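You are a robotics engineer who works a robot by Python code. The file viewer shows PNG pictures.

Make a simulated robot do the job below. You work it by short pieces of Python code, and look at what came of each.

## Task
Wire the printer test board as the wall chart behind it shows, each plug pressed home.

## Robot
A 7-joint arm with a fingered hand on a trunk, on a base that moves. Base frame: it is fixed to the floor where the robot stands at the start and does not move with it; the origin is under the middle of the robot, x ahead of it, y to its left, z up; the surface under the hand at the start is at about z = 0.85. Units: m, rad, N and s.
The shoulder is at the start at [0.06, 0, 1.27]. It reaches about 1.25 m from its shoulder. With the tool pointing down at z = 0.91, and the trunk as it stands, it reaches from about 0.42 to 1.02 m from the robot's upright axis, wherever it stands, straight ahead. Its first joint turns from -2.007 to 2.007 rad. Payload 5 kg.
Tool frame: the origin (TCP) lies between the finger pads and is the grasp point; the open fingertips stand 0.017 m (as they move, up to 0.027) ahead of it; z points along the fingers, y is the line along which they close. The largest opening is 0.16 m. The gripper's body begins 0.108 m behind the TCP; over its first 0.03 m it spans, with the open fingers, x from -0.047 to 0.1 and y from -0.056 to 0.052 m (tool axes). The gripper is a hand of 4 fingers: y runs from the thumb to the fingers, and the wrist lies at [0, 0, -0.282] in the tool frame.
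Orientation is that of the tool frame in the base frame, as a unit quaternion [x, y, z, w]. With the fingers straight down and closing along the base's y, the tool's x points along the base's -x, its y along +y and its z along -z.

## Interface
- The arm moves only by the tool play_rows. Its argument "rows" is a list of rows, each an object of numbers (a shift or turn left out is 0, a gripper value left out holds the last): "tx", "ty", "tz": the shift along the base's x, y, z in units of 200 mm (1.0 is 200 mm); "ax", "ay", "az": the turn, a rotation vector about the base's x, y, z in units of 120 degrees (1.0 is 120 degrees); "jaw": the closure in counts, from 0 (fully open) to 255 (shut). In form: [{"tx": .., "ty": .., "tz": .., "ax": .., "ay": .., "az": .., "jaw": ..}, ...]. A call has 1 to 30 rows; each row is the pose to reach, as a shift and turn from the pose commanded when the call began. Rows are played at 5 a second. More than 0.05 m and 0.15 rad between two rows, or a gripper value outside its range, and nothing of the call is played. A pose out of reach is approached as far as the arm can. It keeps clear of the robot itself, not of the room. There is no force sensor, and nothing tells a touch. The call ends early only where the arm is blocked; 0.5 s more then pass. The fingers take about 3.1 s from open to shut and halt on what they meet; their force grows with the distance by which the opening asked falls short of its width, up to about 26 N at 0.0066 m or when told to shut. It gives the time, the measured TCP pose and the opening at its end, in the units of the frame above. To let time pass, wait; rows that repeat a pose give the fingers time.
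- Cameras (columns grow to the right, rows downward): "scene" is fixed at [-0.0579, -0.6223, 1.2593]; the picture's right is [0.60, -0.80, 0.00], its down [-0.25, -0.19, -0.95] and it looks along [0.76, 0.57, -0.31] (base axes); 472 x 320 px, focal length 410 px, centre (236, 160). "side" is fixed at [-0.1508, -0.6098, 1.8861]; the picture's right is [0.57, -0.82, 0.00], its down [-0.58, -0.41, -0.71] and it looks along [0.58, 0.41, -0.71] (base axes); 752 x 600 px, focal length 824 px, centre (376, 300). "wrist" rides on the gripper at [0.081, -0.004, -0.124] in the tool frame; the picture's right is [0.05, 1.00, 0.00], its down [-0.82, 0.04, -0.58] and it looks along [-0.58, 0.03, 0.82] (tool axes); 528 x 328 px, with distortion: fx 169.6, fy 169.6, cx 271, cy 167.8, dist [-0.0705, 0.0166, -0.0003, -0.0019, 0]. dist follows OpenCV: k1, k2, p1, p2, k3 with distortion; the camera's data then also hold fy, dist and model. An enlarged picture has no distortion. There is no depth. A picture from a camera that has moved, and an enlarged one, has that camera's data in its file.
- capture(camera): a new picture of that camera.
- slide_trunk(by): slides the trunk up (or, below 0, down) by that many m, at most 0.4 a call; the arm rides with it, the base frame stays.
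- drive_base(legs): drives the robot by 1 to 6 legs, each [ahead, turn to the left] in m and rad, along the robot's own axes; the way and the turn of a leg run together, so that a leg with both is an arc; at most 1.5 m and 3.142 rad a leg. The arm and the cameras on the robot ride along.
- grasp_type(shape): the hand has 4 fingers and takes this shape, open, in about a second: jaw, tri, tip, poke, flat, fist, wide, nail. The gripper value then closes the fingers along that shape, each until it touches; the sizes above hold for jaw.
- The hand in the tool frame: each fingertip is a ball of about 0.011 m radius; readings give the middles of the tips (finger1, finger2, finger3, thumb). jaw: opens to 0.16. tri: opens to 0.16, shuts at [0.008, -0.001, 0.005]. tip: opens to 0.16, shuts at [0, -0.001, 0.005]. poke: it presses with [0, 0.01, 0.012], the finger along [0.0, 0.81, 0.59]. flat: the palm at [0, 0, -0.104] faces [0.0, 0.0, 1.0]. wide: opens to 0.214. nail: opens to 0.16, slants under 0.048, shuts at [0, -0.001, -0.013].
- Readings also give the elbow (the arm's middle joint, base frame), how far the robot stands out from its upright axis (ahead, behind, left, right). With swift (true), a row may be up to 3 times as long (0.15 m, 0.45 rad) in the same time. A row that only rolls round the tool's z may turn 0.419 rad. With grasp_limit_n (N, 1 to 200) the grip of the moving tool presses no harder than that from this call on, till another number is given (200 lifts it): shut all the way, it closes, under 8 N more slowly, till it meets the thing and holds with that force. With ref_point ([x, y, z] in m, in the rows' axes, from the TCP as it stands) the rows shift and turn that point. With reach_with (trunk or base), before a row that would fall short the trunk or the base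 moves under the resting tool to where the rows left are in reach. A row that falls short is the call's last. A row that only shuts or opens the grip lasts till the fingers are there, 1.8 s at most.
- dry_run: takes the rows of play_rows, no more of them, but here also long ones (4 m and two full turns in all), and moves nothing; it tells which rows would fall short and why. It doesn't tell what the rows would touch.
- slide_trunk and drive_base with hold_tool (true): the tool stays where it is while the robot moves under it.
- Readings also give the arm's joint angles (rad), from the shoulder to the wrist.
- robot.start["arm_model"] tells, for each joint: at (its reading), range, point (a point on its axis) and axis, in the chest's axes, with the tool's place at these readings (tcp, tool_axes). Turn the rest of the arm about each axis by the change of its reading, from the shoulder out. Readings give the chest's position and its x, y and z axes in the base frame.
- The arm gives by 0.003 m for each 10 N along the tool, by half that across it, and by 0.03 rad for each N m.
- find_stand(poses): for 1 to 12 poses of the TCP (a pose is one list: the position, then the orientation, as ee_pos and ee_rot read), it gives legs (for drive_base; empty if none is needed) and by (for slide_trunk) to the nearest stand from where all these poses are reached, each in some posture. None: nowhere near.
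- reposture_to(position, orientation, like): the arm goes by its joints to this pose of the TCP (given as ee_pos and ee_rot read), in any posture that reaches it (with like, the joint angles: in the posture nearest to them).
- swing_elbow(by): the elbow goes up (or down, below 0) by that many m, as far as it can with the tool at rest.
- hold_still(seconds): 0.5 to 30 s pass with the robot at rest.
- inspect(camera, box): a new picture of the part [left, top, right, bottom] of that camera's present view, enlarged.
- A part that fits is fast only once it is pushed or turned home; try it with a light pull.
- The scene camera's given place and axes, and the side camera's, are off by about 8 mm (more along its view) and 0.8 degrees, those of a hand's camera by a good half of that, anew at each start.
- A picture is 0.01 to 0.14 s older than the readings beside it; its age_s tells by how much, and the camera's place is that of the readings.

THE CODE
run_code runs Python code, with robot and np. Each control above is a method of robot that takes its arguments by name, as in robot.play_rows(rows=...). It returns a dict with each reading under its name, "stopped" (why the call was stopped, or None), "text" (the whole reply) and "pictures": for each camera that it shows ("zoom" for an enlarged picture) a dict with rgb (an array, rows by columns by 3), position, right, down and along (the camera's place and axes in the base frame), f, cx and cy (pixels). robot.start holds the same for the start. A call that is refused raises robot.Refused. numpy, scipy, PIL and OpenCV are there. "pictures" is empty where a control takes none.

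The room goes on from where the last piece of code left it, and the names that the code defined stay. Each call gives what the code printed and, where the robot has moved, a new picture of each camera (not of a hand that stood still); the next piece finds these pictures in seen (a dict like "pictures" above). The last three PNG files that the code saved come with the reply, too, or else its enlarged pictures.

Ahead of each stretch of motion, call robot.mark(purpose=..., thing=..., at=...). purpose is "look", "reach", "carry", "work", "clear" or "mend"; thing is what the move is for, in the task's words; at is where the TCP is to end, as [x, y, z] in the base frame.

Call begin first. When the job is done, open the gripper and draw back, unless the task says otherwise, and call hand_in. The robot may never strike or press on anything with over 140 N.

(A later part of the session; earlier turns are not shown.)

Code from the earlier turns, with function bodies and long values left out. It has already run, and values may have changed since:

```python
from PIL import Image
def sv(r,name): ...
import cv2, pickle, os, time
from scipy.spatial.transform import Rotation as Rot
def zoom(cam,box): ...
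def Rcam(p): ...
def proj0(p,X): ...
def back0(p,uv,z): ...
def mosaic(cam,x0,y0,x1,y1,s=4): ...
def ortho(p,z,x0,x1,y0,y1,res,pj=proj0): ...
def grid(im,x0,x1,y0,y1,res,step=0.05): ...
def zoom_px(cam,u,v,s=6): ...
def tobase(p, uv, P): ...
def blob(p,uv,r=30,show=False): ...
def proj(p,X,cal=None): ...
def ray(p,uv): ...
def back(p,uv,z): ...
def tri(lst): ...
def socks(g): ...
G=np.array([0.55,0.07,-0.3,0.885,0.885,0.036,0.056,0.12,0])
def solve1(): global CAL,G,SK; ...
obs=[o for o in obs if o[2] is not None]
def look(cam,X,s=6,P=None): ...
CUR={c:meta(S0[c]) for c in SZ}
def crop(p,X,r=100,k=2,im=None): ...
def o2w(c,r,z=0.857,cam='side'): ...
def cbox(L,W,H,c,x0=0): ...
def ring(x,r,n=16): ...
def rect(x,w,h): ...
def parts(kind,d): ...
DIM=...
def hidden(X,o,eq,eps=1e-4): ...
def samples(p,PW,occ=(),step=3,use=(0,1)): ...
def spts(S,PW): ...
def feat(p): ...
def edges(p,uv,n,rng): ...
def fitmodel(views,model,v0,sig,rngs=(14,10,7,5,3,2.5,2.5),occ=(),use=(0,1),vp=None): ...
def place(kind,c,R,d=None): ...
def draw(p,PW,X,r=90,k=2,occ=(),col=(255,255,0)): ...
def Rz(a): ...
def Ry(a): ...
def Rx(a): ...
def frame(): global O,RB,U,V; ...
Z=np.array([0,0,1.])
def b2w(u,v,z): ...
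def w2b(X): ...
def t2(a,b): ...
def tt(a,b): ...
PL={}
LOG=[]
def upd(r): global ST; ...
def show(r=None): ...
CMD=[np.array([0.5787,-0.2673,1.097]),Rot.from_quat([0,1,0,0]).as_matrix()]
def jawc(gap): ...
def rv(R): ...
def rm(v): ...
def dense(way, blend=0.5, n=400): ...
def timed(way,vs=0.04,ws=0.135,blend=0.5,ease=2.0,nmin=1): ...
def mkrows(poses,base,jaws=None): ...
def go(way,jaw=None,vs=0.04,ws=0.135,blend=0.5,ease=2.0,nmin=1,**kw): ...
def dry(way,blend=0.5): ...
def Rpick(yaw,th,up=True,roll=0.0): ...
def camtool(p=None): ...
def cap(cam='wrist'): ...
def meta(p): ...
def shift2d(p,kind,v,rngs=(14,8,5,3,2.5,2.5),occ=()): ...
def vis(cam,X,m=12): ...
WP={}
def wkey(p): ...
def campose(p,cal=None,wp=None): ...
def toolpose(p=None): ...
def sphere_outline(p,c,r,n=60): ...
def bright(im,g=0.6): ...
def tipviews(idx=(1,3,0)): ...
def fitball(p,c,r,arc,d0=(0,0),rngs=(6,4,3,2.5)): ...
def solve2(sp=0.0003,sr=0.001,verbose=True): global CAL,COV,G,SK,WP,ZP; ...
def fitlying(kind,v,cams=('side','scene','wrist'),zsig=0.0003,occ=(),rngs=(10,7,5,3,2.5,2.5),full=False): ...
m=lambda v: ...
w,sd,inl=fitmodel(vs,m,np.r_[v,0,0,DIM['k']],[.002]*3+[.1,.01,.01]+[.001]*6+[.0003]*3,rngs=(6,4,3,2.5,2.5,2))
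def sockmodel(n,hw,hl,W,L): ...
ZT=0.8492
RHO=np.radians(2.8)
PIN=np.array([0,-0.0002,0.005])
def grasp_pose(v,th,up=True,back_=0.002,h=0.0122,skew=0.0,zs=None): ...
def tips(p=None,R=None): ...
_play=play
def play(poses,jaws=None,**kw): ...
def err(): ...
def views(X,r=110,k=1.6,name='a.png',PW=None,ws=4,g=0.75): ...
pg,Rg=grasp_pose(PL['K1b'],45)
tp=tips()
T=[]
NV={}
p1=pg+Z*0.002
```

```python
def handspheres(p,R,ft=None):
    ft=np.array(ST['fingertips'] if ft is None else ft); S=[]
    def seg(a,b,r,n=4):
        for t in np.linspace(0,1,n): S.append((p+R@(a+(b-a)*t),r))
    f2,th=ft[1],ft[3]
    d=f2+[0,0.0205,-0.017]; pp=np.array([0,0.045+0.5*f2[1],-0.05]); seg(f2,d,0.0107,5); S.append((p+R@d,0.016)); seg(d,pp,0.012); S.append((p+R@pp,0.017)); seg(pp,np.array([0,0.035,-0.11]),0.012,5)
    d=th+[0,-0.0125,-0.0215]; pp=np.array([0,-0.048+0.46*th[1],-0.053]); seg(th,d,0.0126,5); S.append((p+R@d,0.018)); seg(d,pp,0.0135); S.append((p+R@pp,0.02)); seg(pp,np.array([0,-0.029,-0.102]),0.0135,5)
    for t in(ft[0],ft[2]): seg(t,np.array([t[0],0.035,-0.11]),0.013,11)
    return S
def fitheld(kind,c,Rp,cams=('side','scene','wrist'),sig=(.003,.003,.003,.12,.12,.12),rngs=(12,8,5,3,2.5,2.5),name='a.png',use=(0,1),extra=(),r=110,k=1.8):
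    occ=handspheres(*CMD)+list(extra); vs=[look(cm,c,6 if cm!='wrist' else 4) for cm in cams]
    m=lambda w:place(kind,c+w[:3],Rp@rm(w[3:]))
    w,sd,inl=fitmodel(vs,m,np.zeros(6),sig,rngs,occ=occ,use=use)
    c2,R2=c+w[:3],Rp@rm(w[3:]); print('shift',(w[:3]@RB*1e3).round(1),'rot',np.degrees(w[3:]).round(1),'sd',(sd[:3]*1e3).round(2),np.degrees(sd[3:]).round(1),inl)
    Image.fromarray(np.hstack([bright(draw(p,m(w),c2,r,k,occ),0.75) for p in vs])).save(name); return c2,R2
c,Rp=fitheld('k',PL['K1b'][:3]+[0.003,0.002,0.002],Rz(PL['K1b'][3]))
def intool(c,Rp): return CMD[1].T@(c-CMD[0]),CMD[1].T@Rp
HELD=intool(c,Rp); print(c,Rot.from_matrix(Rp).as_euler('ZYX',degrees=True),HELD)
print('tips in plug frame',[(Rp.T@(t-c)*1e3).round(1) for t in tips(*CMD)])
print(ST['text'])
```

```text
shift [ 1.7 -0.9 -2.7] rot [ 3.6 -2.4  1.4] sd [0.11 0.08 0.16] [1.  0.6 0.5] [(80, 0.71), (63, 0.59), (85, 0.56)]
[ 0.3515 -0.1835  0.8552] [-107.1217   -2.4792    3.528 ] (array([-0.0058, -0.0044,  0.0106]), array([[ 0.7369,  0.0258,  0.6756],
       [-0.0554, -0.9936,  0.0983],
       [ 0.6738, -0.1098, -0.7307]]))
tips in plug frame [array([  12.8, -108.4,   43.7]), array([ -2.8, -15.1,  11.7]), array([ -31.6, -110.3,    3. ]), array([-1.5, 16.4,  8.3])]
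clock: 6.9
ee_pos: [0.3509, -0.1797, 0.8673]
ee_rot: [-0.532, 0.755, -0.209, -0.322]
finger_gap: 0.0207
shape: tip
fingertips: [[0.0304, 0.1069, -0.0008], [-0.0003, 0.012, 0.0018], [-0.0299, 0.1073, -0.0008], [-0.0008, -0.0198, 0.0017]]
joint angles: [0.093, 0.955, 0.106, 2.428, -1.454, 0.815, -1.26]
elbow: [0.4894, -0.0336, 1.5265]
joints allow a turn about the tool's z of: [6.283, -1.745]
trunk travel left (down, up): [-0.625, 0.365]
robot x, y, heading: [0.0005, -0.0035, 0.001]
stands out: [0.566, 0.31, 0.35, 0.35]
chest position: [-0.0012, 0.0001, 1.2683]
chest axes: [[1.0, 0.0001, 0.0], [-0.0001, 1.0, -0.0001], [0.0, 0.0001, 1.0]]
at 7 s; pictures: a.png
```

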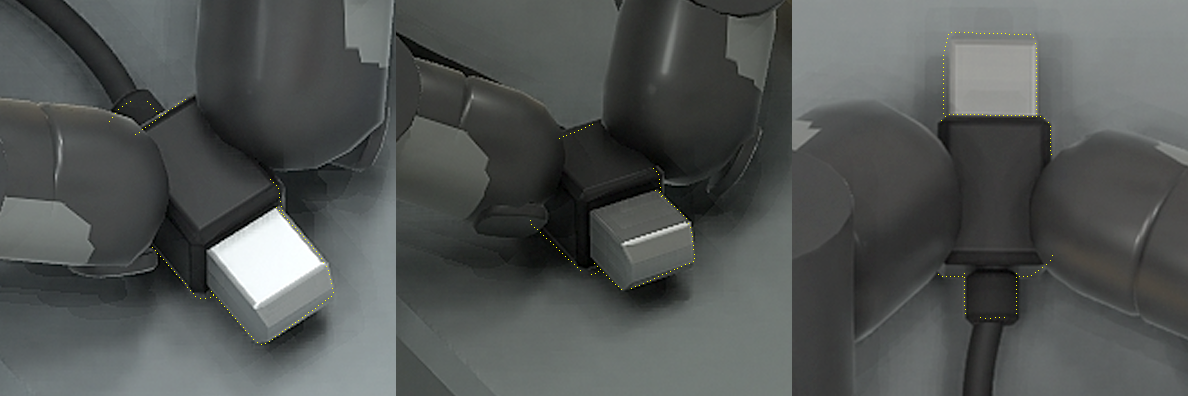

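```python
robot.mark(purpose='carry',thing='black lead plug to M1',at=(SK['M1']+Z*0.03).tolist())
go([(CMD[0]+Z*0.045+V*0.005,CMD[1])],vs=0.02); show(); err()
def heldworld(): return CMD[0]+CMD[1]@HELD[0],CMD[1]@HELD[1]
def fitheld(kind,c,Rp,cams=('side','scene','wrist'),sig=(.003,.003,.003,.12,.12,.12),rngs=(12,8,5,3,2.5,2.5),name='a.png',use=(0,1),extra=(),r=110,k=1.8,wsig=0.0007):
    occ=handspheres(*CMD)+list(extra); vs=[look(cm,c,6 if cm!='wrist' else 4) for cm in cams]; key=wkey(CUR['wrist']); w0=WP.get(key,np.zeros(6)).copy()
    def m(w):
        WP[key]=w0+np.r_[w[6:9],0,0,0]; return place(kind,c+w[:3],Rp@rm(w[3:6]))
    w,sd,inl=fitmodel(vs,m,np.zeros(9),list(sig)+[wsig]*3,rngs,occ=occ,use=use); PW=m(w)
    c2,R2=c+w[:3],Rp@rm(w[3:6]); print('shift',(w[:3]@RB*1e3).round(1),'rot',np.degrees(w[3:6]).round(1),'wcam',(w[6:]*1e3).round(1),'sd',(sd[:3]*1e3).round(2),np.degrees(sd[3:6]).round(1),inl)
    Image.fromarray(np.hstack([bright(draw(p,PW,c2,r,k,occ),0.75) for p in vs])).save(name); WP[key]=w0; return c2,R2
c,Rp=fitheld('k',*heldworld()); HELD=intool(c,Rp); print(c,Rot.from_matrix(Rp).as_euler('ZYX',degrees=True),HELD[0])
print('tips in plug frame',[(Rp.T@(t-c)*1e3).round(1) for t in tips(*CMD)])
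```

```text
t 8.2 stop None pos [0.3517, -0.1747, 0.9121] rot [-0.533, 0.755, -0.206, -0.322] gap 0.0154
 tips [[0.0304, 0.0955, 0.0038], [0.0002, 0.0122, 0.004], [-0.03, 0.0961, 0.0042], [0.0001, -0.0202, 0.0034]]
 q [0.11, 0.841, 0.14, 2.47, -1.37, 0.838, -1.36] elbow [0.4574, -0.0392, 1.5695]
 cam-derived - cmd (mm, board axes) [ 0.35  1.83 -1.16] deg [ 0.27 -0.    0.1 ]  ee-cmd [ 1.3  -0.2   0.16] [ 0.12 -0.14  0.06]
shift [-1.2 -1.6 -0.7] rot [  1.7 -15.5  -3.3] wcam [ 1.1  0.9 -0.3] sd [0.16 0.17 0.24] [1.2 0.5 0.6] [(78, 0.42), (61, 0.54), (94, 0.21)]
[ 0.3514 -0.1798  0.8996] [-111.7361  -17.6448    6.0929] [-0.0051 -0.0032  0.0122]
tips in plug frame [array([ 30.9, -93.8,  36.5]), array([  1.4, -14. ,  11.7]), array([-22.5, -99.8,   8.9]), array([-0. , 18.2,  7.9])]
at 8 s; pictures: scene, wrist, side, a.png
```

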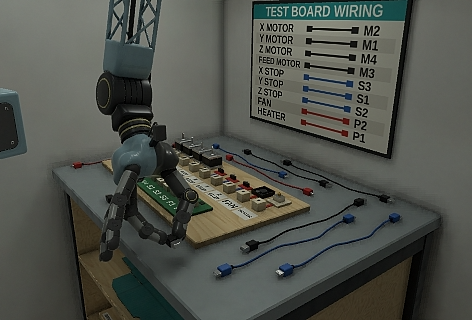

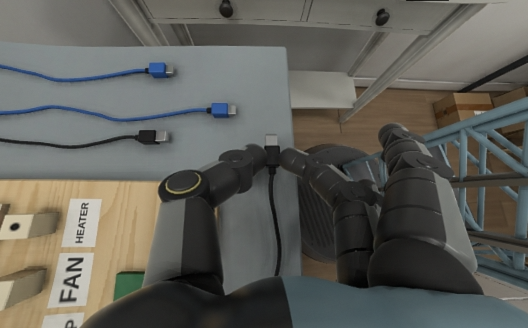

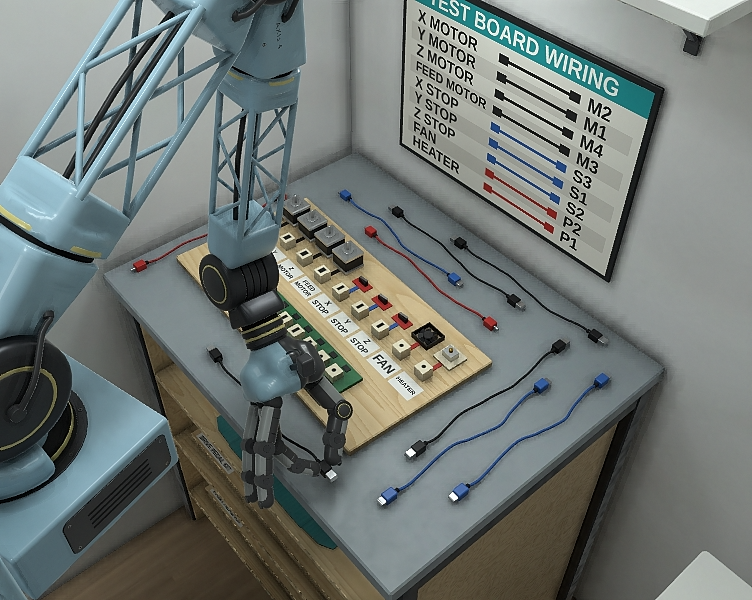

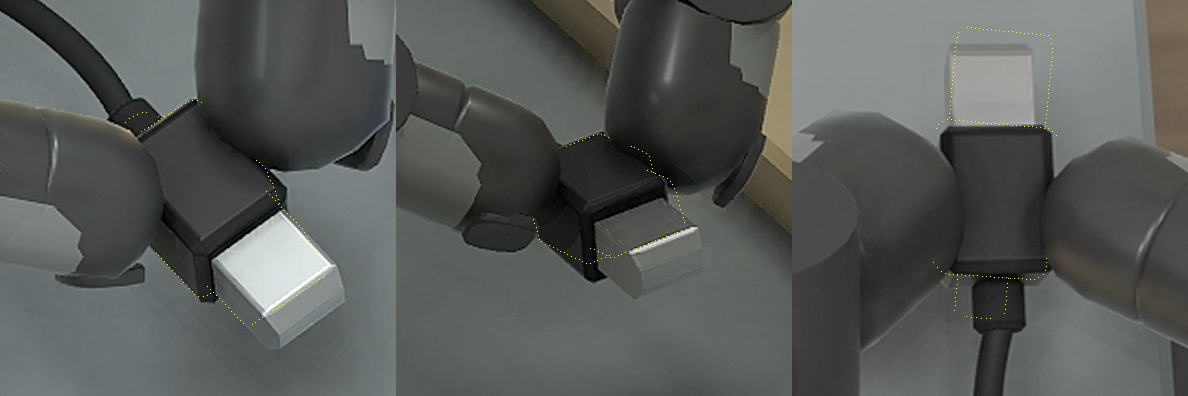

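```python
r=robot.capture(camera='wrist'); print(r['text'])
def cap(cam='wrist'):
    r=robot.capture(camera=cam); p=dict(r['pictures'][cam]); p['cam']=cam; CUR[cam]=meta(p)
    for k in('fingertips','finger_gap','ee_pos','ee_rot','joint angles','clock'):
        if k in r: ST[k]=r[k]
    return p
cap(); show(); err()
c,Rp=heldworld(); Rp=Rz(np.radians(-107))
c,Rp=fitheld('k',c+[0,0,-0.001],Rp,rngs=(7,5,4,3,2.5,2.5)); HELD=intool(c,Rp); print(c,Rot.from_matrix(Rp).as_euler('ZYX',degrees=True),HELD[0])
print('tips in plug frame',[(Rp.T@(t-c)*1e3).round(1) for t in tips(*CMD)])
```

```text
taken
t 8.2 stop None pos [0.3517, -0.1747, 0.9121] rot [-0.533, 0.755, -0.206, -0.322] gap 0.0154
 tips [[0.0304, 0.0955, 0.0038], [0.0002, 0.0122, 0.004], [-0.03, 0.0961, 0.0042], [0.0001, -0.0202, 0.0034]]
 q [0.11, 0.841, 0.14, 2.47, -1.37, 0.838, -1.36] elbow [0.4574, -0.0392, 1.5695]
 cam-derived - cmd (mm, board axes) [ 0.35  1.83 -1.16] deg [ 0.27 -0.    0.1 ]  ee-cmd [ 1.3  -0.2   0.16] [ 0.12 -0.14  0.06]
shift [ 0.7 -0.  -0.7] rot [2.9 0.2 1.6] wcam [-0.2 -0.2 -0.2] sd [0.15 0.13 0.19] [1.  0.6 0.4] [(89, 0.64), (68, 0.74), (87, 0.57)]
[ 0.3521 -0.1801  0.8978] [-105.3572    0.1891    2.9315] [-0.0063 -0.004   0.0134]
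tips in plug frame [array([ 10.3, -97.6,  41.3]), array([ -3.5, -14.9,  12.6]), array([-32. , -98.2,  -1.9]), array([-1.1, 17.3, 10.2])]
at 8 s; pictures: a.png
```

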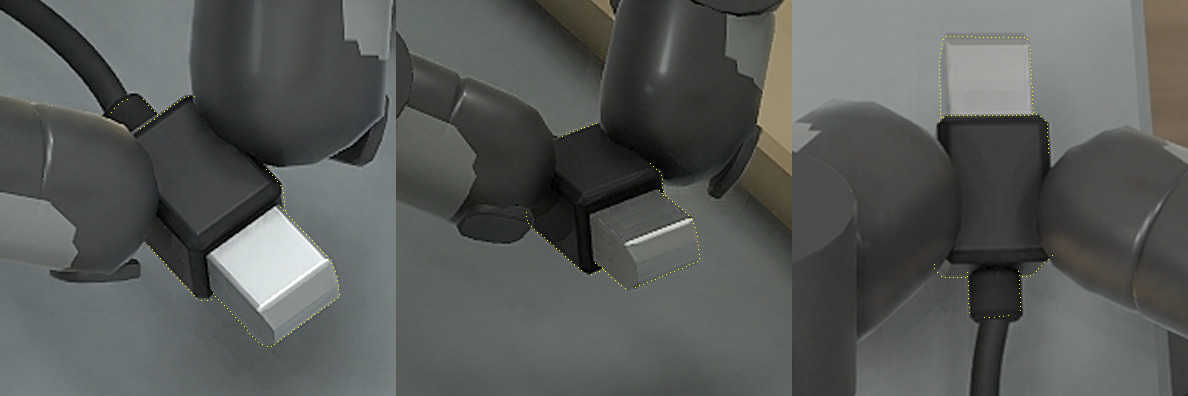

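```python
def Rplug(side): # side: direction of the plug's upper face when upright
    z=np.array(side,float); x=-Z; return np.c_[x,np.cross(z,x),z]
def inspose(n,side,h,held=None,kind='k'):
    # h: height of the plug's shoulder above the socket top
    held=held or HELD; R=Rplug(side)@held[1].T; c=SK[n]+Z*(0.010+h); return c-R@held[0],R
def mid(R0,R1,t): return rm(rv(R1@R0.T)*t)@R0
p2,R2=inspose('M1',-V,0.012+0.015); print(w2b(p2),np.degrees(np.arccos(-R2[2,2])),RB.T@R2)
way=[(b2w(-0.10,-0.24,0.98),mid(CMD[1],R2,0.1)),(b2w(-0.03,0.06,1.0),mid(CMD[1],R2,0.85)),(p2+Z*0.04,R2),(p2,R2)]
dry(way)
robot.mark(purpose='carry',thing='black lead plug to M1',at=p2.tolist())
go(way,vs=0.035,ws=0.12,ease=3); show(); err()
c,Rp=fitheld('k',*heldworld(),rngs=(8,5,4,3,2.5,2.5),r=140,k=1.5)
```

```text
[-0.0023  0.1298  0.9277] 45.171115660396254 [[-0.0013 -0.9925 -0.1222]
 [-0.7104 -0.0851  0.6986]
 [-0.7038  0.0877 -0.705 ]]
14 rows: every row is in reach
fingertips at the last pose, as now bent (base frame): [[0.496, 0.188, 0.912], [0.584, 0.19, 0.926], [0.51, 0.229, 0.955], [0.615, 0.182, 0.924]]
t 12.5 stop None pos [0.5966, 0.1844, 0.9281] rot [-0.561, 0.733, 0.269, 0.274] gap 0.0
 tips [[0.0293, 0.0977, 0.0033], [0.0, 0.0058, 0.0057], [-0.0298, 0.0975, 0.003], [0.0004, -0.0098, 0.0021]]
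 q [0.841, 1.216, 0.969, 2.162, -0.614, 0.187, -2.56] elbow [0.4018, -0.3321, 1.4204]
 cam-derived - cmd (mm, board axes) [0.76 0.4  0.2 ] deg [ 0.03 -0.08  0.22]  ee-cmd [1.95 0.83 0.4 ] [ 0.01 -0.04 -0.04]
shift [ 0.4 -1.   1.7] rot [-0.2 -2.6  6.3] wcam [ 0.  -0.2 -0. ] sd [0.74 1.04 0.92] [5.4 5.4 1.9] [(13, 0.23), (15, 0.07), (43, 0.05)]
at 12 s; pictures: scene, wrist, side, a.png
```

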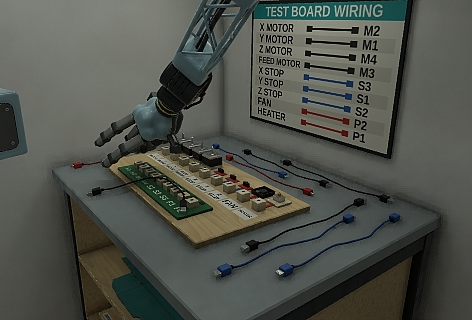

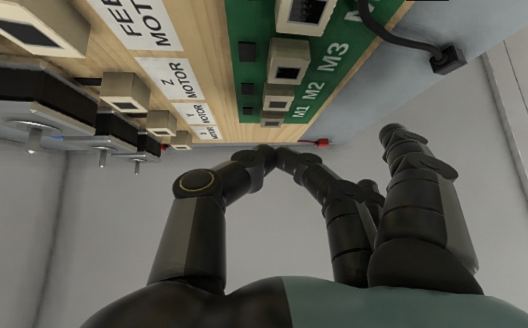

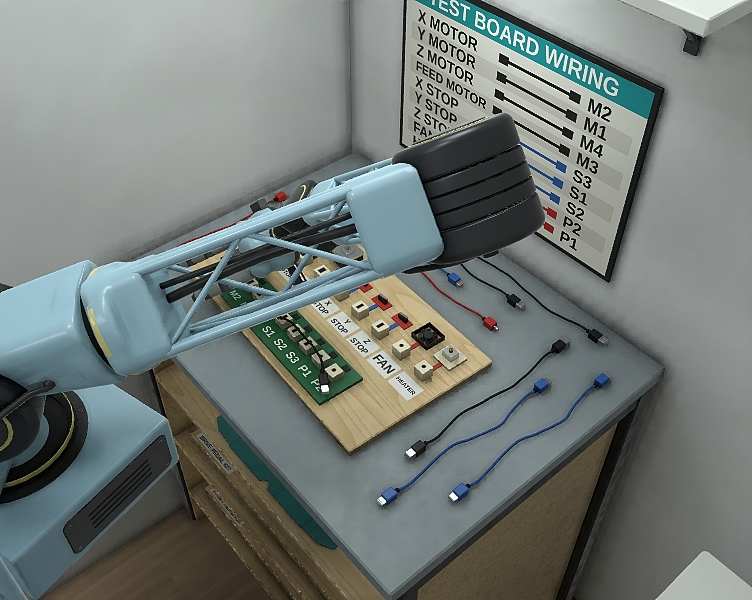

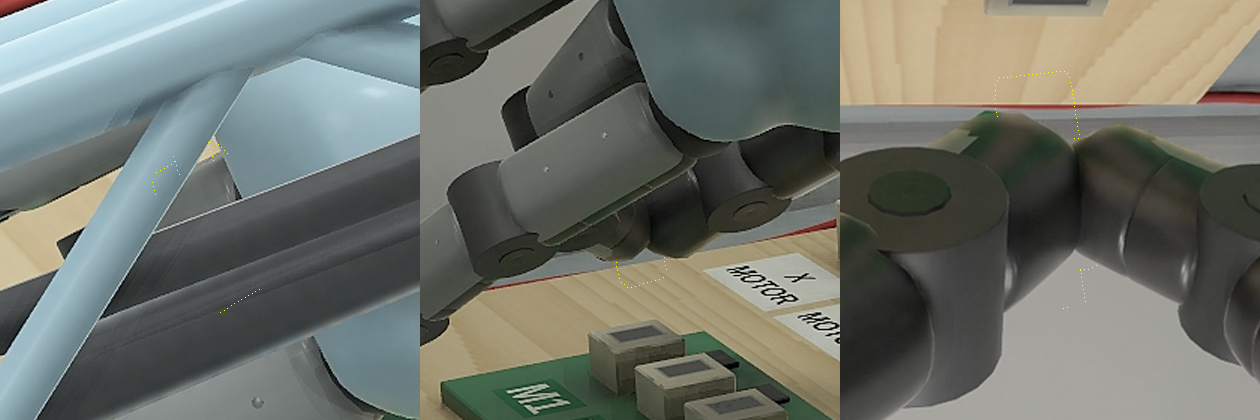

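```python
Image.fromarray(zoom('side',[240,290,390,420])['rgb']).save('a.png')
Image.fromarray(cv2.resize(bright(zoom('scene',[80,150,220,235])['rgb'],0.7),None,fx=2,fy=2,interpolation=cv2.INTER_CUBIC)).save('b.png')
Image.fromarray(cv2.resize(bright(zoom('wrist',[200,0,500,180])['rgb'],0.7),None,fx=2,fy=2,interpolation=cv2.INTER_CUBIC)).save('c.png')
```

```text
at 12 s; pictures: a.png, b.png, c.png
```

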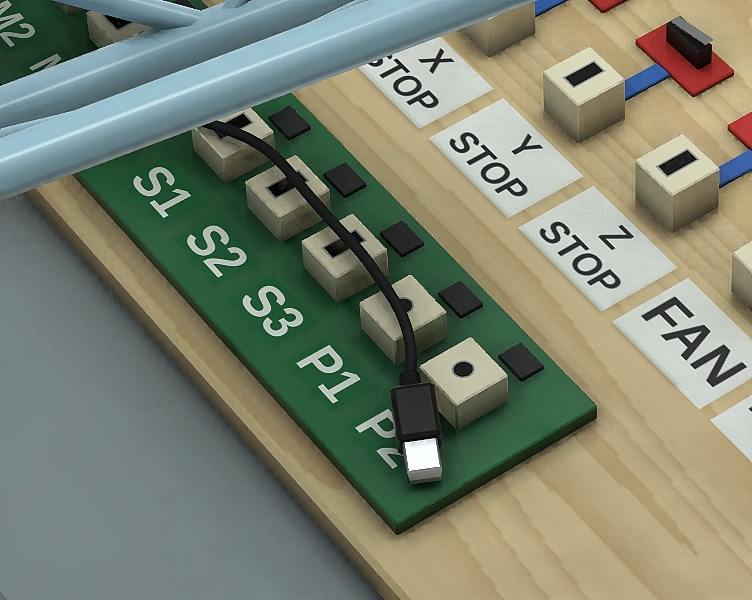

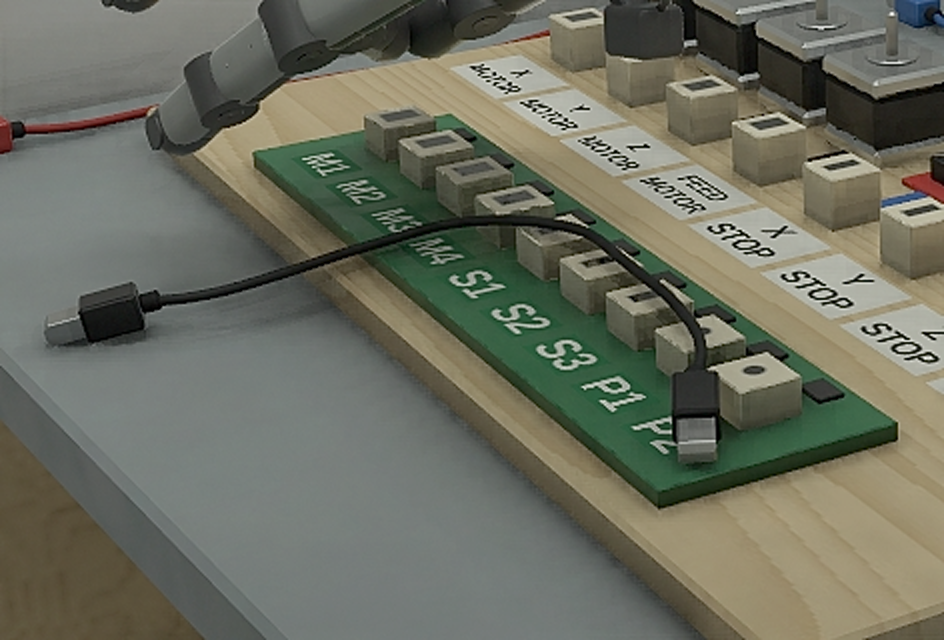

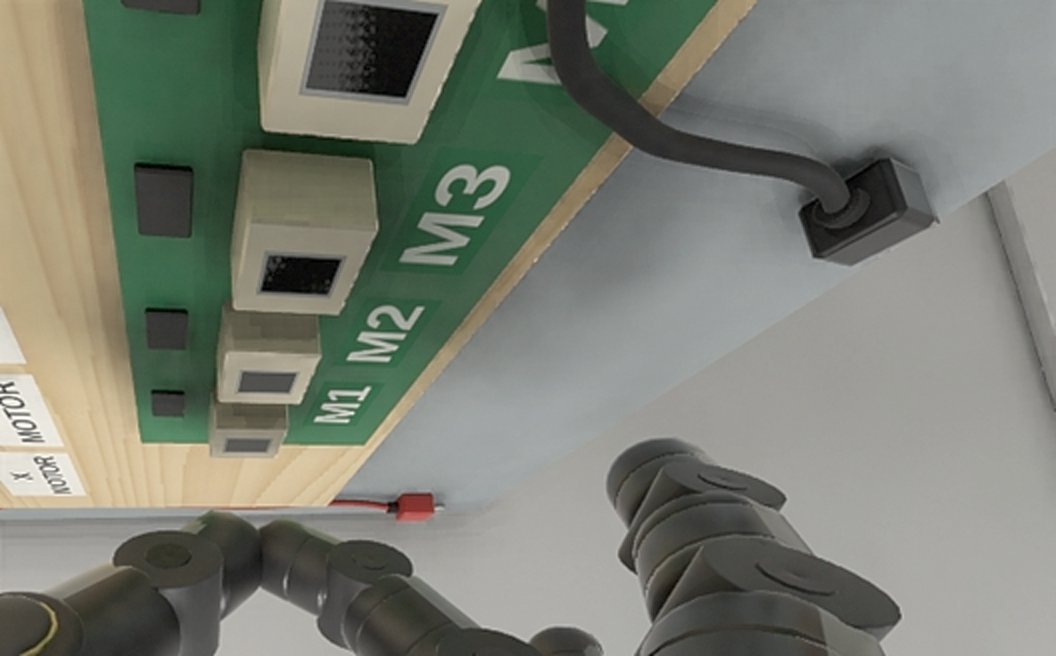

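```python
def addsock(names,name='b.png',s=6):
    T=[]; 
    for n in names:
        if not vis('wrist',SK[n],6): print(n,'not in view'); continue
        o,_=campose(dict(CUR['wrist'],cam='wrist')); d=np.linalg.norm(SK[n]-o)
        p=look('wrist',SK[n],float(np.clip(d*35,2,6)))
        xs=np.arange(0.016,-0.016,-0.0002)-0.0001; N=len(xs)
        X=(SK[n]+xs[:,None,None]*U+xs[None,:,None]*V).reshape(-1,3); uv=(proj(p,X)-0.5).reshape(N,N,2).astype(np.float32)
        q={'rgb':cv2.remap(p['rgb'],uv[...,0],uv[...,1],cv2.INTER_CUBIC)}
        # rim + hole against the cream top: use yellowness
        a=q['rgb'].astype(np.float32); f=cv2.GaussianBlur((a[...,0]+a[...,1])/2-a[...,2],(0,0),1.0)
        hw,hl=(5.2,7.2) if n[0]=='M' or n[-1]=='M' else ((3.45,7.2) if 'S' in n else (4.0,4.0))
        yy,xx=np.mgrid[:N,:N]; best=None
        def tpl(cx,cy):
            dx,dy=np.abs(xx+0.5-cx)*0.2,np.abs(yy+0.5-cy)*0.2
            sd=np.hypot(dx,dy)-hw if hw==hl else np.maximum(dx-hw,dy-hl)
            return np.exp(-0.5*(sd/0.9)**2)*sd
        sc=lambda w:-(tpl(*w)*f).sum()
        c0=min(((cx,cy) for cx in np.arange(N/2-15,N/2+16,3) for cy in np.arange(N/2-15,N/2+16,3)),key=sc)
        from scipy.optimize import minimize
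        w=minimize(sc,c0,method='Nelder-Mead',options=dict(xatol=0.05,fatol=1e-2,initial_simplex=np.array([c0,np.add(c0,[2,0]),np.add(c0,[0,2])]))).x
        Xm=SK[n]+U*(N/2-w[1])*0.0002+V*(N/2-w[0])*0.0002
        im=bright(q['rgb'],0.7); cv2.rectangle(im,(int(w[0]-hw*5),int(w[1]-hl*5)),(int(w[0]+hw*5),int(w[1]+hl*5)),(255,0,0),1); T.append(im)
        print(n,'d=%.3f'%d,'seen-model (u,v) mm',((Xm-SK[n])@RB*1e3).round(2)[:2]); NEW.append((n,meta(p),proj(p,Xm)[0]))
    if T and name: Image.fromarray(np.hstack(T)).save(name)
NEW=[]; addsock(['M1','M2','M3','M4','XM','YM','ZM','FM'])
Pc=dict(CUR['scene'],cam='scene'); Xa=back(Pc,(97,191),0.857); print(w2b(Xa))
w,im=fitlying('k',np.r_[Xa,np.radians(125)],cams=('scene','wrist'),zsig=0.002,full=True,rngs=(14,10,7,5,3,2.5,2.5)); Image.fromarray(bright(im,0.7)).save('a.png')
```

```text
M1 d=0.177 seen-model (u,v) mm [-2.1   1.51]
M2 d=0.145 seen-model (u,v) mm [-2.03  0.89]
M3 d=0.117 seen-model (u,v) mm [-1.94  0.39]
M4 d=0.093 seen-model (u,v) mm [-1.9   0.15]
XM d=0.268 seen-model (u,v) mm [-0.47  3.29]
YM d=0.219 seen-model (u,v) mm [-0.31  2.34]
ZM d=0.175 seen-model (u,v) mm [-0.17  1.34]
FM d=0.139 seen-model (u,v) mm [-0.14  0.49]
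[-0.1343  0.0803  0.857 ]
[0.4519 0.1752 0.8587] [126.8   9.3   5.5] [-0.1352  0.0772  0.8587] [(50, 0.32), (130, 0.22)]
at 12 s; pictures: b.png, a.png
```

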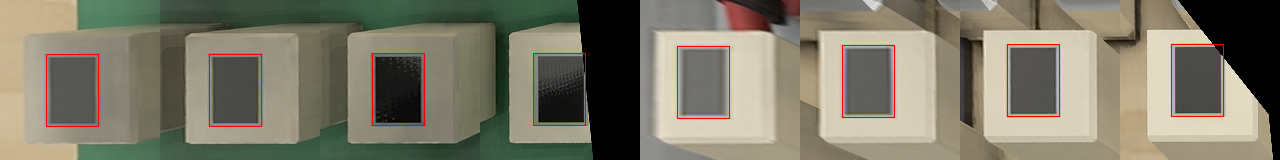

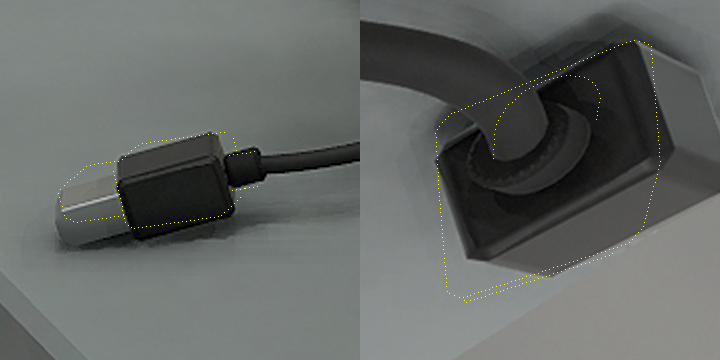

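```python
obs+=[o for o in NEW if o[0] not in('M4','FM')]; NEW=[]
s=solve2(0.0006,0.0025)
from scipy.optimize import differential_evolution
def gradimg(p,sg):
    key='_g%g'%sg
    if key not in p:
        F=np.sqrt(p['rgb'].astype(np.float32)+8)*16; F=cv2.GaussianBlur(F,(0,0),sg)
        p[key]=(cv2.Sobel(F,cv2.CV_32F,1,0)/8*sg*2.5,cv2.Sobel(F,cv2.CV_32F,0,1)/8*sg*2.5)
    return p[key]
def meta(p): return {k:v for k,v in p.items() if k!='rgb' and k[0]!='_'}
def occmask(p,occ):
    m=np.zeros(p['rgb'].shape[:2],np.uint8); return m
def gsearch(vs,kind,c,Rp,bt,br,occ=(),sg=2.0,pen=None,seed=0,it=45,pop=10):
    P0=parts(kind,DIM[kind]); VD=[]
    for p in vs:
        o,R=campose(p); gx,gy=gradimg(p,sg); om=np.zeros(gx.shape[:2],np.uint8)
        for cc,r in occ:
            if np.linalg.norm(cc-o)<np.linalg.norm(c-o)+0.004 and ((cc-o)@R[:,2])>r*1.3:
                cv2.fillConvexPoly(om,cv2.convexHull(np.clip(proj(p,sphere_outline(p,cc,r,24)),-3000,3000).astype(np.int32)),1)
        VD.append((p,o,R,gx,gy,om))
    def inside(h,q):
        a=h; b=np.roll(h,-1,0); e=b-a; cr=e[None,:,0]*(q[:,None,1]-a[None,:,1])-e[None,:,1]*(q[:,None,0]-a[None,:,0]); return (cr>0).all(1)|(cr<0).all(1)
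    def score(w):
        cw=c+w[:3]; Rw=Rp@rm(w[3:]); PW=[P@Rw.T+cw for P in P0]; tot=0
        for p,o,R,gx,gy,om in VD:
            H=[]
            for P in PW:
                q=(P-o)@R; uv=(q[:,:2]/q[:,2:]*p['f']+[p['cx'],p['cy']]).astype(np.float32); H.append(cv2.convexHull(uv)[:,0,:].astype(float))
            ax=Rw[:,0]@(o-cw); order=[1,0,2] if ax>0.01 else ([2,0,1] if ax<-0.01 else [0,1,2]); ss=0; nn=0
            for j,i in enumerate(order):
                h=H[i]; e=np.roll(h,-1,0)-h; l=np.hypot(e[:,0],e[:,1])+1e-9; cum=np.r_[0,np.cumsum(l)]; m=(48,28,12)[i]
                t=(np.arange(m)+0.5)/m*cum[-1]; k=np.searchsorted(cum,t)-1; q=h[k]+e[k]*((t-cum[k])/l[k])[:,None]; n=e[k][:,::-1]*[1,-1]/l[k][:,None]
                x=np.clip(q[:,0].astype(int),0,gx.shape[1]-1); y=np.clip(q[:,1].astype(int),0,gx.shape[0]-1); ok=om[y,x]==0
                for i2 in order[:j]: ok&=~inside(H[i2],q)
                if i!=0 and j<order.index(0): ok&=~inside(H[0],q)|(i==1)
                a=np.linalg.norm(gx[y,x]*n[:,:1]+gy[y,x]*n[:,1:],axis=1); b=np.linalg.norm(gx[y,x]*n[:,1:]-gy[y,x]*n[:,:1],axis=1)
                v=np.clip(a-1.5*b,0,None); ss+=(v/(v+20)*ok).sum(); nn+=ok.sum()
            tot+=ss/max(nn,25)
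        return -tot/len(VD)+(pen(PW,cw,Rw) if pen else 0)
    bt=np.broadcast_to(bt,3); br=np.broadcast_to(br,3)
    r=differential_evolution(score,[(-b,b) for b in np.r_[bt,br]],popsize=pop,maxiter=it,seed=seed,polish=False,x0=np.zeros(6),tol=1e-3,mutation=(0.4,0.8),recombination=0.9)
    return c+r.x[:3],Rp@rm(r.x[3:]),-r.fun
def onplane(zs,k=30): return lambda PW,c,R:k*abs(min(PW[0][:,2].min(),PW[1][:,2].min())-zs)
def fitplug(kind,c,Rp,cams=('side','scene','wrist'),bt=0.006,br=0.35,zs=None,occ=None,name='a.png',seeds=(0,1),r=110,k=1.8,search=True,wsig=0.0006,ws=4,use=(0,1),sig=(.002,.002,.002,.1,.1,.1),vs=None):
    occ=handspheres(*CMD) if occ is None else occ
    vs=vs or [look(cm,c,6 if cm!='wrist' else ws) for cm in cams]; t=time.time()
    if search:
        res=[gsearch(vs,kind,c,Rp,bt,br,occ,pen=None if zs is None else onplane(zs),seed=s) for s in seeds]; print('scores',[round(x[2],3) for x in res])
        c,Rp,_=max(res,key=lambda x:x[2])
    key=wkey(CUR['wrist']); w0=WP.get(key,np.zeros(6)).copy()
    def m(w):
        WP[key]=w0+np.r_[w[6:9],0,0,0]; return place(kind,c+w[:3],Rp@rm(w[3:6]))
    w,sd,inl=fitmodel(vs,m,np.zeros(9),list(sig)+[wsig]*3,(4,3,2.5,2.5),occ=occ,use=use); PW=m(w)
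    c2,R2=c+w[:3],Rp@rm(w[3:6])
    print('uvz',w2b(c2),'yaw(board),pitch,roll',Rot.from_matrix(RB.T@R2).as_euler('ZYX',degrees=True).round(1),'low %.4f'%min(PW[0][:,2].min(),PW[1][:,2].min()),'wcam',(w[6:]*1e3).round(1),'sd',(sd[:3]*1e3).round(2),np.degrees(sd[3:6]).round(1),inl,'%.0fs'%(time.time()-t))
    if name: Image.fromarray(np.hstack([bright(draw(p,PW,c2,r,k,occ),0.7) for p in vs])).save(name)
    WP[key]=w0; return c2,R2
ca,Ra=fitplug('k',np.array([0.452,0.175,0.858]),Rz(np.radians(130))@Ry(0.15),cams=('scene','wrist'),br=(0.8,0.3,0.4),bt=0.008,zs=ZT,ws=2.5,seeds=(0,1,2))
```

```text
cost 44.15337237322685 154 G [ 0.5558  0.0595 -0.312   0.8856  0.8856  0.0359  0.0559  0.1169 -0.    ] -17.873685099781987 ZP 0.8561829059564359
sd [0.0006 0.0005 0.0016 0.0003 0.0003 0.0001 0.0001 0.0002 0.0001] 0.00036453090833326506 wrist sd [0.0006 0.0005 0.0005 0.0016 0.0017 0.0018]
{'side': array([-0.0013, -0.0027,  0.0139, -0.0006,  0.0085,  0.0017]), 'scene': array([ 0.003 ,  0.0117, -0.0037, -0.0169, -0.0022, -0.0104]), 'wrist': array([-0.0041,  0.0007, -0.0013,  0.0005,  0.003 , -0.0075])}
WP [[ 0.35  0.42 -0.45  0.94  1.17 -1.6 ]
 [-0.11 -0.08  0.34 -0.55  1.02 -0.78]
 [-0.44 -0.31  0.09 -0.25 -1.42  0.48]]
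{'tip0': array([-0.3, -0.1, -0.4]), 'tip1': array([0. , 0. , 0.4]), 'tip3': array([-0.1, -0.2,  0.3])}
scores [np.float64(0.612), np.float64(0.607), np.float64(0.607)]
uvz [-0.1359  0.0766  0.8581] yaw(board),pitch,roll [162.3  11.5   0.2] low 0.8496 wcam [-0.1  0.1  0. ] sd [0.32 0.5  0.26] [0.8 0.6 0.4] [(77, 0.79), (90, 0.83)] 17s
at 12 s; pictures: a.png
```

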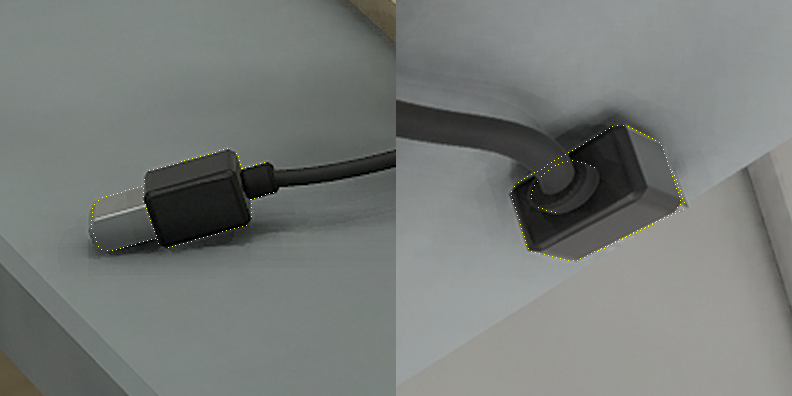

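```python
ZT=0.8494
def Rh(psi,t,roll=True): return Rpick(np.radians(psi)+G[2],np.radians(t),True)@(Rx(-RHO) if roll else np.eye(3))
def grasp2(c,Rp,tilt,up,back_=0.003,h=0.0150,skew=0.0,zs=None,hz=None):
    a=Rp[:,0]; yaw=np.degrees(np.arctan2(a@V,a@U))+skew; R=Rh(yaw,tilt) if up else Rh(yaw+180,-tilt)
    zc=(ZT if zs is None else zs)+h if hz is None else hz
    q=c-a*back_; n=Z-a*(a@Z); n/=np.linalg.norm(n); dz=(zc-q[2])/n[2]; q=q+n*dz
    print('ball centres above plug axis %.1f mm, yaw %.0f'%(dz*1e3,yaw%360)); return q-R@PIN,R
def yawpath(p0,p1,s0,s1,t0,t1,n=None):
    n=n or max(1,int(np.ceil(abs(s1-s0)/70)))
    return [(p0+(p1-p0)*k/n,Rh(s0+(s1-s0)*k/n,t0+(t1-t0)*k/n)) for k in range(1,n+1)]
pg,Rg=grasp2(ca,Ra,38,False,0.004,skew=5)
top=CMD[0]+Z*0.06
wayA=[(top,CMD[1])]+yawpath(top,pg+Z*0.09,270,347,-45,-38)+[(pg,Rg)]
wayB=[(top,CMD[1])]+yawpath(top,pg+Z*0.09,270,-13,-45,-38)+[(pg,Rg)]
dry(wayA); dry(wayB)
def carry(s0,s1):
    q=b2w(-0.19,0.27,0.98); e=SK['YM']+Z*0.1
    return [(pg+Z*0.06,Rg)]+yawpath(pg+Z*0.06,q,s0,(s0+s1)/2,-38,0)+yawpath(q,e,(s0+s1)/2,s1,0,40)+[(SK['YM']+Z*0.02,Rh(s1,40))]
dry(wayA+carry(347,450)); dry(wayA+carry(347,90)); dry(wayB+carry(-13,90))
```

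```text
ball centres above plug axis 5.6 mm, yaw 167
13 rows: would fall short: row 13 (row 13: the arm would meet the robot's body; short by 0.019 m and 0.0 rad; another posture of the arm reaches the last pose; with reach_with the robot looks for a place from which the rows are in reach)
fingertips at the last pose, as now bent (base frame): [[0.428, 0.074, 0.852], [0.45, 0.167, 0.864], [0.387, 0.098, 0.888], [0.459, 0.181, 0.866]]
40 rows: would fall short: row 7, 8 (row 7: joint 4 at its end (1 is at the shoulder); short by 0.004 m and 0.07 rad; another posture of the arm reaches the last pose; with reach_with the robot looks for a place from which the rows are in reach)
fingertips at the last pose, as now bent (base frame): [[0.428, 0.074, 0.852], [0.45, 0.167, 0.864], [0.387, 0.098, 0.888], [0.459, 0.181, 0.866]]
31 rows: would fall short: row 16, 17, 18, 19, 20, 21, 22, 23, 24, 25, 26, 27, 28, 29, 30 (row 16: the arm would meet the robot's body; short by 0.008 m and 0.035 rad; another posture of the arm reaches the last pose; with reach_with the robot looks for a place from which the rows are in reach)
fingertips at the last pose, as now bent (base frame): [[0.82, 0.174, 0.927], [0.727, 0.185, 0.902], [0.806, 0.13, 0.888], [0.711, 0.188, 0.903]]
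49 rows: every row is in reach
fingertips at the last pose, as now bent (base frame): [[0.82, 0.174, 0.927], [0.727, 0.185, 0.902], [0.806, 0.13, 0.888], [0.711, 0.188, 0.903]]
59 rows: would fall short: row 5, 6 (row 5: joint 4 at its end (1 is at the shoulder); short by 0.004 m and 0.07 rad; another posture of the arm reaches the last pose; with reach_with the robot looks for a place from which the rows are in reach)
fingertips at the last pose, as now bent (base frame): [[0.82, 0.174, 0.927], [0.727, 0.185, 0.902], [0.806, 0.13, 0.888], [0.711, 0.188, 0.903]]
at 12 s; pictures: scene, wrist, side
```

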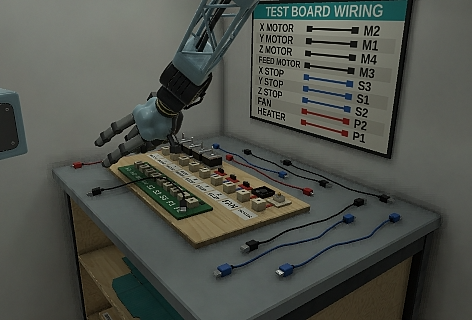

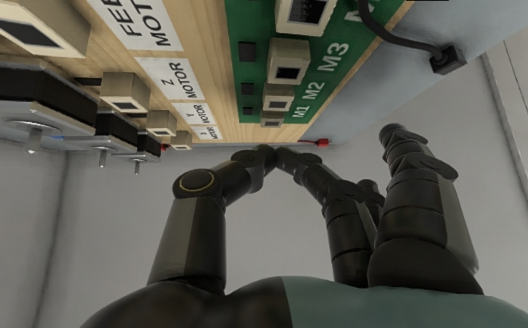

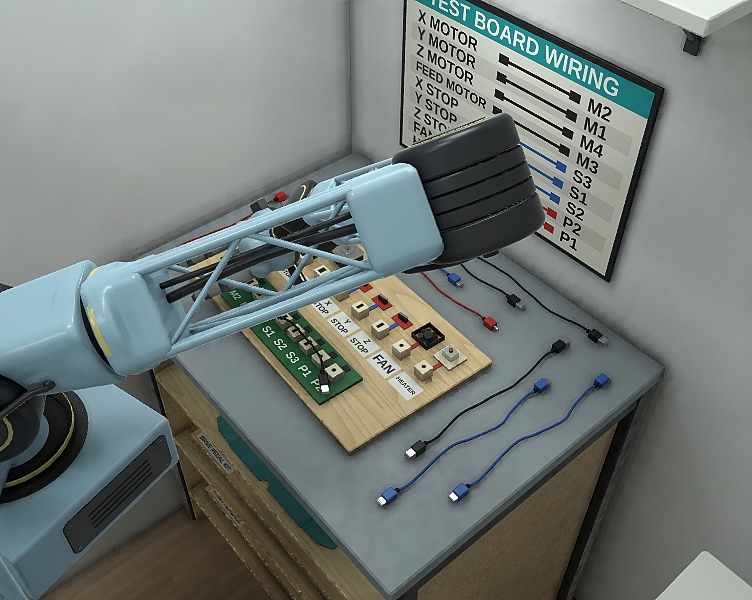

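```python
AM=robot.start['arm_model']; Q0=np.array(AM['at']); QR=np.array(AM['range']); APT=np.array(AM['point']); AAX=np.array(AM['axis']); AAX/=np.linalg.norm(AAX,axis=1)[:,None]
TCP0=np.array(AM['tcp']); TAX=np.array(AM['tool_axes']).T
def rod(a,t):
    K=np.array([[0,-a[2],a[1]],[a[2],0,-a[0]],[-a[1],a[0],0]]); return np.eye(3)+np.sin(t)*K+(1-np.cos(t))*K@K
def fk(q,full=False,dz=0):
    R=np.array(ST['chest axes']).T; t=np.array(ST['chest position'])+Z*dz; P=[];A=[]
    for i in range(7):
        P.append(R@APT[i]+t); A.append(R@AAX[i]); Ri=rod(AAX[i],q[i]-Q0[i]); t=t+R@(APT[i]-Ri@APT[i]); R=R@Ri
    p=R@TCP0+t; Rt=R@TAX
    return (p,Rt,np.array(P),np.array(A)) if full else (p,Rt)
def ik(p,R,q,q3=0.0,w3=1.0,it=60,dz=0):
    q=np.array(q,float)
    for _ in range(it):
        pp,Rt,P,A=fk(q,True,dz); e=np.r_[p-pp,0.3*rv(R@Rt.T),w3*0.1*(q3-q[2])]
        if np.linalg.norm(e)<1e-5: break
        J=np.vstack([np.cross(A,pp-P).T,0.3*A.T,w3*0.1*np.eye(7)[2]]); dq=np.linalg.solve(J.T@J+1e-5*np.eye(7),J.T@e); q+=dq*min(1,0.4/abs(dq).max())
    return q,np.linalg.norm(e[:6])
def wrap(a): return (a+np.pi)%(2*np.pi)-np.pi
def sols(p,R,q3=0.0,dz=0):
    w=p-R[:,2]*0.282; q,e=ik(p,R,[-np.arctan2(w[1],w[0]-0.06),0.8,q3,2.0,0.1,0.6,0],q3,dz=dz); q[4:]=wrap(q[4:])
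    q2=q.copy(); q2[4]=wrap(q[4]+np.pi); q2[5]=-q[5]; q2[6]=wrap(q[6]+np.pi)
    return ([q,q2] if q[5]>0 else [q2,q]),e
print(fk(ST['joint angles'])[0],CMD[0]); print(robot.dry_run(rows=[{'tz':0.1}]).keys())
for n,(p,R) in {'M1 camdown':(SK['M1']+Z*.015,Rh(270,-45)),'P2 camdown':(SK['P2']+Z*.015,Rh(270,-45)),'YM camup':(SK['YM']+Z*.015,Rh(90,42)),'HEAT camup':(SK['HEAT']+Z*.015,Rh(90,45)),'K1a down':(pg,Rg),'front up 205':(b2w(-0.11,0.05,0.865),Rh(205,35)),'K2a down':(PL['K2a'][:3],Rh(3,-40)),'K2b down':(PL['K2b'][:3],Rh(183,-40)),'K3b up':(PL['K3b'][:3],Rh(270,40)),'K3a down':(PL['K3a'][:3],Rh(270,-40)),'R1b down':(PL['R1b'][:3],Rh(90,-40))}.items():
    for q3 in(-0.4,0,0.4):
        s,e=sols(p,R,q3); print('%-13s'%n,s[0].round(2),s[1][4:].round(2),round(e,4))
```

```text
[0.5964 0.1856 0.9283] [0.5945 0.1842 0.9277]
dict_keys(['stopped', 'text', 'every row is in reach', 'fingertips at the last pose, as now bent (base frame)', 'pictures'])
M1 camdown    [-0.36  0.93 -0.4   2.18  1.82  1.07  1.82] [-1.32 -1.07 -1.33] 0.0
M1 camdown    [-0.    0.88  0.    2.18  1.73  0.77  1.74] [-1.41 -0.77 -1.41] 0.0
M1 camdown    [0.36 0.93 0.4  2.18 1.65 0.46 1.67] [-1.49 -0.46 -1.47] 0.0
P2 camdown    [ 0.23  0.93 -0.4   2.19  1.36  1.11  1.6 ] [-1.78 -1.11 -1.54] 0.0
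P2 camdown    [0.59 0.87 0.   2.19 1.16 0.81 1.71] [-1.99 -0.81 -1.43] 0.0
P2 camdown    [0.95 0.93 0.4  2.19 0.81 0.55 1.99] [-2.33 -0.55 -1.16] 0.0
YM camup      [-0.34  0.96 -0.4   1.95  1.78  0.95 -1.15] [-1.36 -0.95  1.99] 0.0
YM camup      [-0.01  0.91  0.    1.95  1.65  0.67 -1.21] [-1.5  -0.67  1.94] 0.0
YM camup      [ 0.32  0.96  0.4   1.95  1.46  0.38 -1.2 ] [-1.68 -0.38  1.95] 0.0
HEAT camup    [ 0.35  0.99 -0.4   1.92  1.29  1.17 -1.41] [-1.85 -1.17  1.74] 0.0
HEAT camup    [ 0.68  0.94 -0.    1.92  1.04  0.9  -1.27] [-2.1  -0.9   1.87] 0.0
HEAT camup    [ 1.    0.99  0.4   1.92  0.66  0.68 -1.  ] [-2.48 -0.68  2.14] 0.0
K1a down      [-0.51  0.99 -0.4   2.01  0.86  1.03  1.5 ] [-2.29 -1.03 -1.64] 0.0
K1a down      [-0.17  0.93  0.    2.01  0.51  0.83  1.79] [-2.63 -0.83 -1.35] 0.0
K1a down      [0.17 0.99 0.4  2.01 0.04 0.75 2.2 ] [-3.1  -0.75 -0.94] 0.0
front up 205  [-0.58  0.99 -0.4   1.95  0.55  0.97 -1.92] [-2.59 -0.97  1.22] 0.0
front up 205  [-0.25  0.94 -0.    1.95  0.16  0.87 -1.57] [-2.98 -0.87  1.57] 0.0
front up 205  [ 0.08  0.99  0.4   1.95 -0.27  0.88 -1.18] [ 2.87 -0.88  1.96] 0.0
K2a down      [ 0.15  1.1  -0.4   1.71  0.2   1.07  1.19] [-2.95 -1.07 -1.95] 0.0
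K2a down      [ 0.45  1.04  0.    1.71 -0.19  1.07  1.52] [ 2.95 -1.07 -1.62] 0.0
K2a down      [ 0.75  1.1   0.4   1.71 -0.55  1.18  1.81] [ 2.59 -1.18 -1.33] 0.0
K2b down      [ 0.19  1.07 -0.4   1.82  2.39  0.6   2.36] [-0.76 -0.6  -0.78] 0.0
K2b down      [0.51 1.01 0.   1.82 2.61 0.42 1.87] [-0.53 -0.42 -1.27] 0.0
K2b down      [ 0.83  1.07  0.4   1.82 -3.13  0.33  1.07] [ 0.01 -0.33 -2.08] 0.0
K3b up        [-0.13  1.33 -0.4   1.06 -0.3   1.06 -2.66] [ 2.84 -1.06  0.49] 0.0
K3b up        [ 0.07  1.29  0.    1.06 -0.73  1.16 -2.45] [ 2.41 -1.16  0.69] 0.0
K3b up        [ 0.27  1.33  0.4   1.06 -1.11  1.33 -2.32] [ 2.03 -1.33  0.82] 0.0
K3a down      [-0.09  1.3  -0.4   1.14  1.33  1.11  2.54] [-1.81 -1.11 -0.61] 0.0
K3a down      [0.12 1.26 0.   1.14 0.95 0.91 2.64] [-2.2  -0.91 -0.5 ] 0.0
K3a down      [0.33 1.3  0.4  1.14 0.46 0.77 2.87] [-2.68 -0.77 -0.27] 0.0
R1b down      [-0.2   1.18 -0.4   1.45 -0.45  0.77  0.66] [ 2.7  -0.77 -2.48] 0.0
R1b down      [ 0.06  1.13 -0.    1.45 -0.9   0.94  0.93] [ 2.24 -0.94 -2.21] 0.0
R1b down      [ 0.32  1.18  0.4   1.45 -1.25  1.17  1.07] [ 1.89 -1.17 -2.07] 0.0
at 12 s; pictures: scene, wrist, side
```

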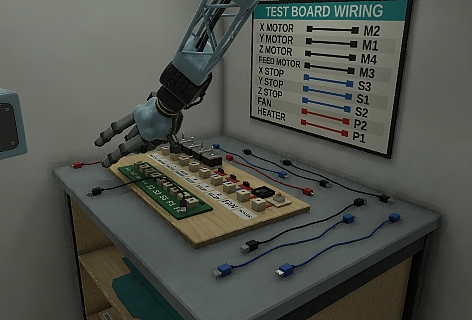

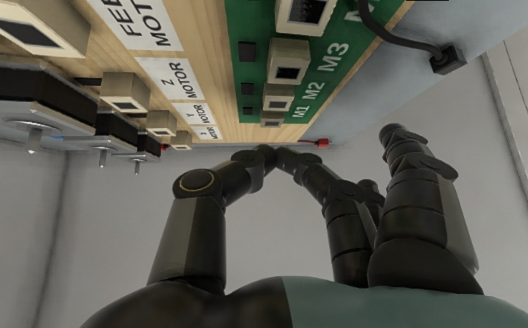

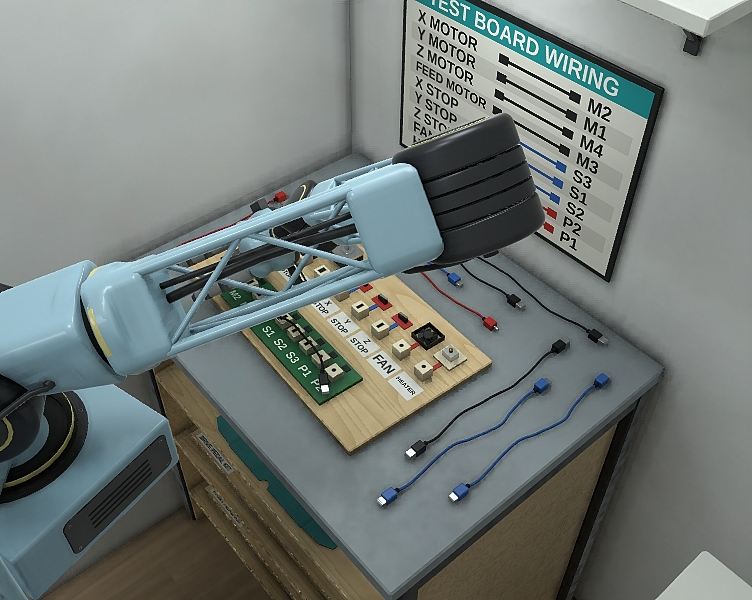

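```python
def repose(p,R,like):
    global CMD
    r=upd(robot.reposture_to(position=[float(x) for x in p],orientation=[float(x) for x in Rot.from_matrix(R).as_quat()],like=[float(x) for x in like])); CMD=[np.array(p),np.array(R)]; cap()
    LOG[-1]['cmd']=CMD; LOG[-1]['wr']=CUR['wrist']
    if r['stopped']: print('STOPPED',r['text'])
    return r
pre=pg+Z*0.07
s,e=sols(pre,Rg,0.0); qa,_=ik(CMD[0]+Z*0.07,CMD[1],ST['joint angles'],0.97)
for t in np.linspace(0,1,7):
    p,R=fk(qa+(s[0]-qa)*t); S=handspheres(p,R); print(w2b(p),'lowest %.3f'%min(c[2]-r for c,r in S),'max v %.3f'%max(w2b(c)[1]+r for c,r in S))
robot.mark(purpose='mend',thing='black lead, front plug',at=pg.tolist())
go([(CMD[0]+Z*0.07-U*0.02,CMD[1])],jaw=jawc(0.028),vs=0.035)
repose(pre,Rg,s[0]); show(); err()
ca,Ra=fitplug('k',ca,Ra,search=False)
```

```text
[-0.0014  0.1306  0.9977] lowest 0.970 max v 0.159
[-0.0488  0.1232  0.9508] lowest 0.931 max v 0.205
[-0.0855  0.1082  0.9208] lowest 0.902 max v 0.212
[-0.1105  0.0914  0.9063] lowest 0.861 max v 0.193
[-0.1245  0.0781  0.9056] lowest 0.829 max v 0.119
[-0.13    0.072   0.9168] lowest 0.844 max v 0.124
[-0.1302  0.0751  0.9383] lowest 0.908 max v 0.142
t 22.5 stop None pos [0.455, 0.1706, 0.9381] rot [0.914, -0.24, -0.321, -0.062] gap 0.0276
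 tips [[0.0298, 0.1252, -0.0145], [0.0008, 0.0254, 0.0061], [-0.0307, 0.1238, -0.015], [0.0, -0.0269, 0.0041]]
 q [-0.182, 0.796, -0.012, 2.056, 0.482, 0.918, 1.836] elbow [0.4396, 0.0689, 1.5884]
 cam-derived - cmd (mm, board axes) [-1.19 -0.52  1.07] deg [0.09 0.17 0.19]  ee-cmd [ 0.16 -0.31 -0.24] [-0.11  0.1   0.22]
uvz [-0.1355  0.0777  0.8585] yaw(board),pitch,roll [163.   15.2   0.8] low 0.8493 wcam [ 0.1 -0.   0. ] sd [0.27 0.4  0.43] [2.1 1.  1.2] [(78, 0.14), (74, 0.11), (90, 0.26)] 2s
at 23 s; pictures: scene, wrist, side, a.png
```

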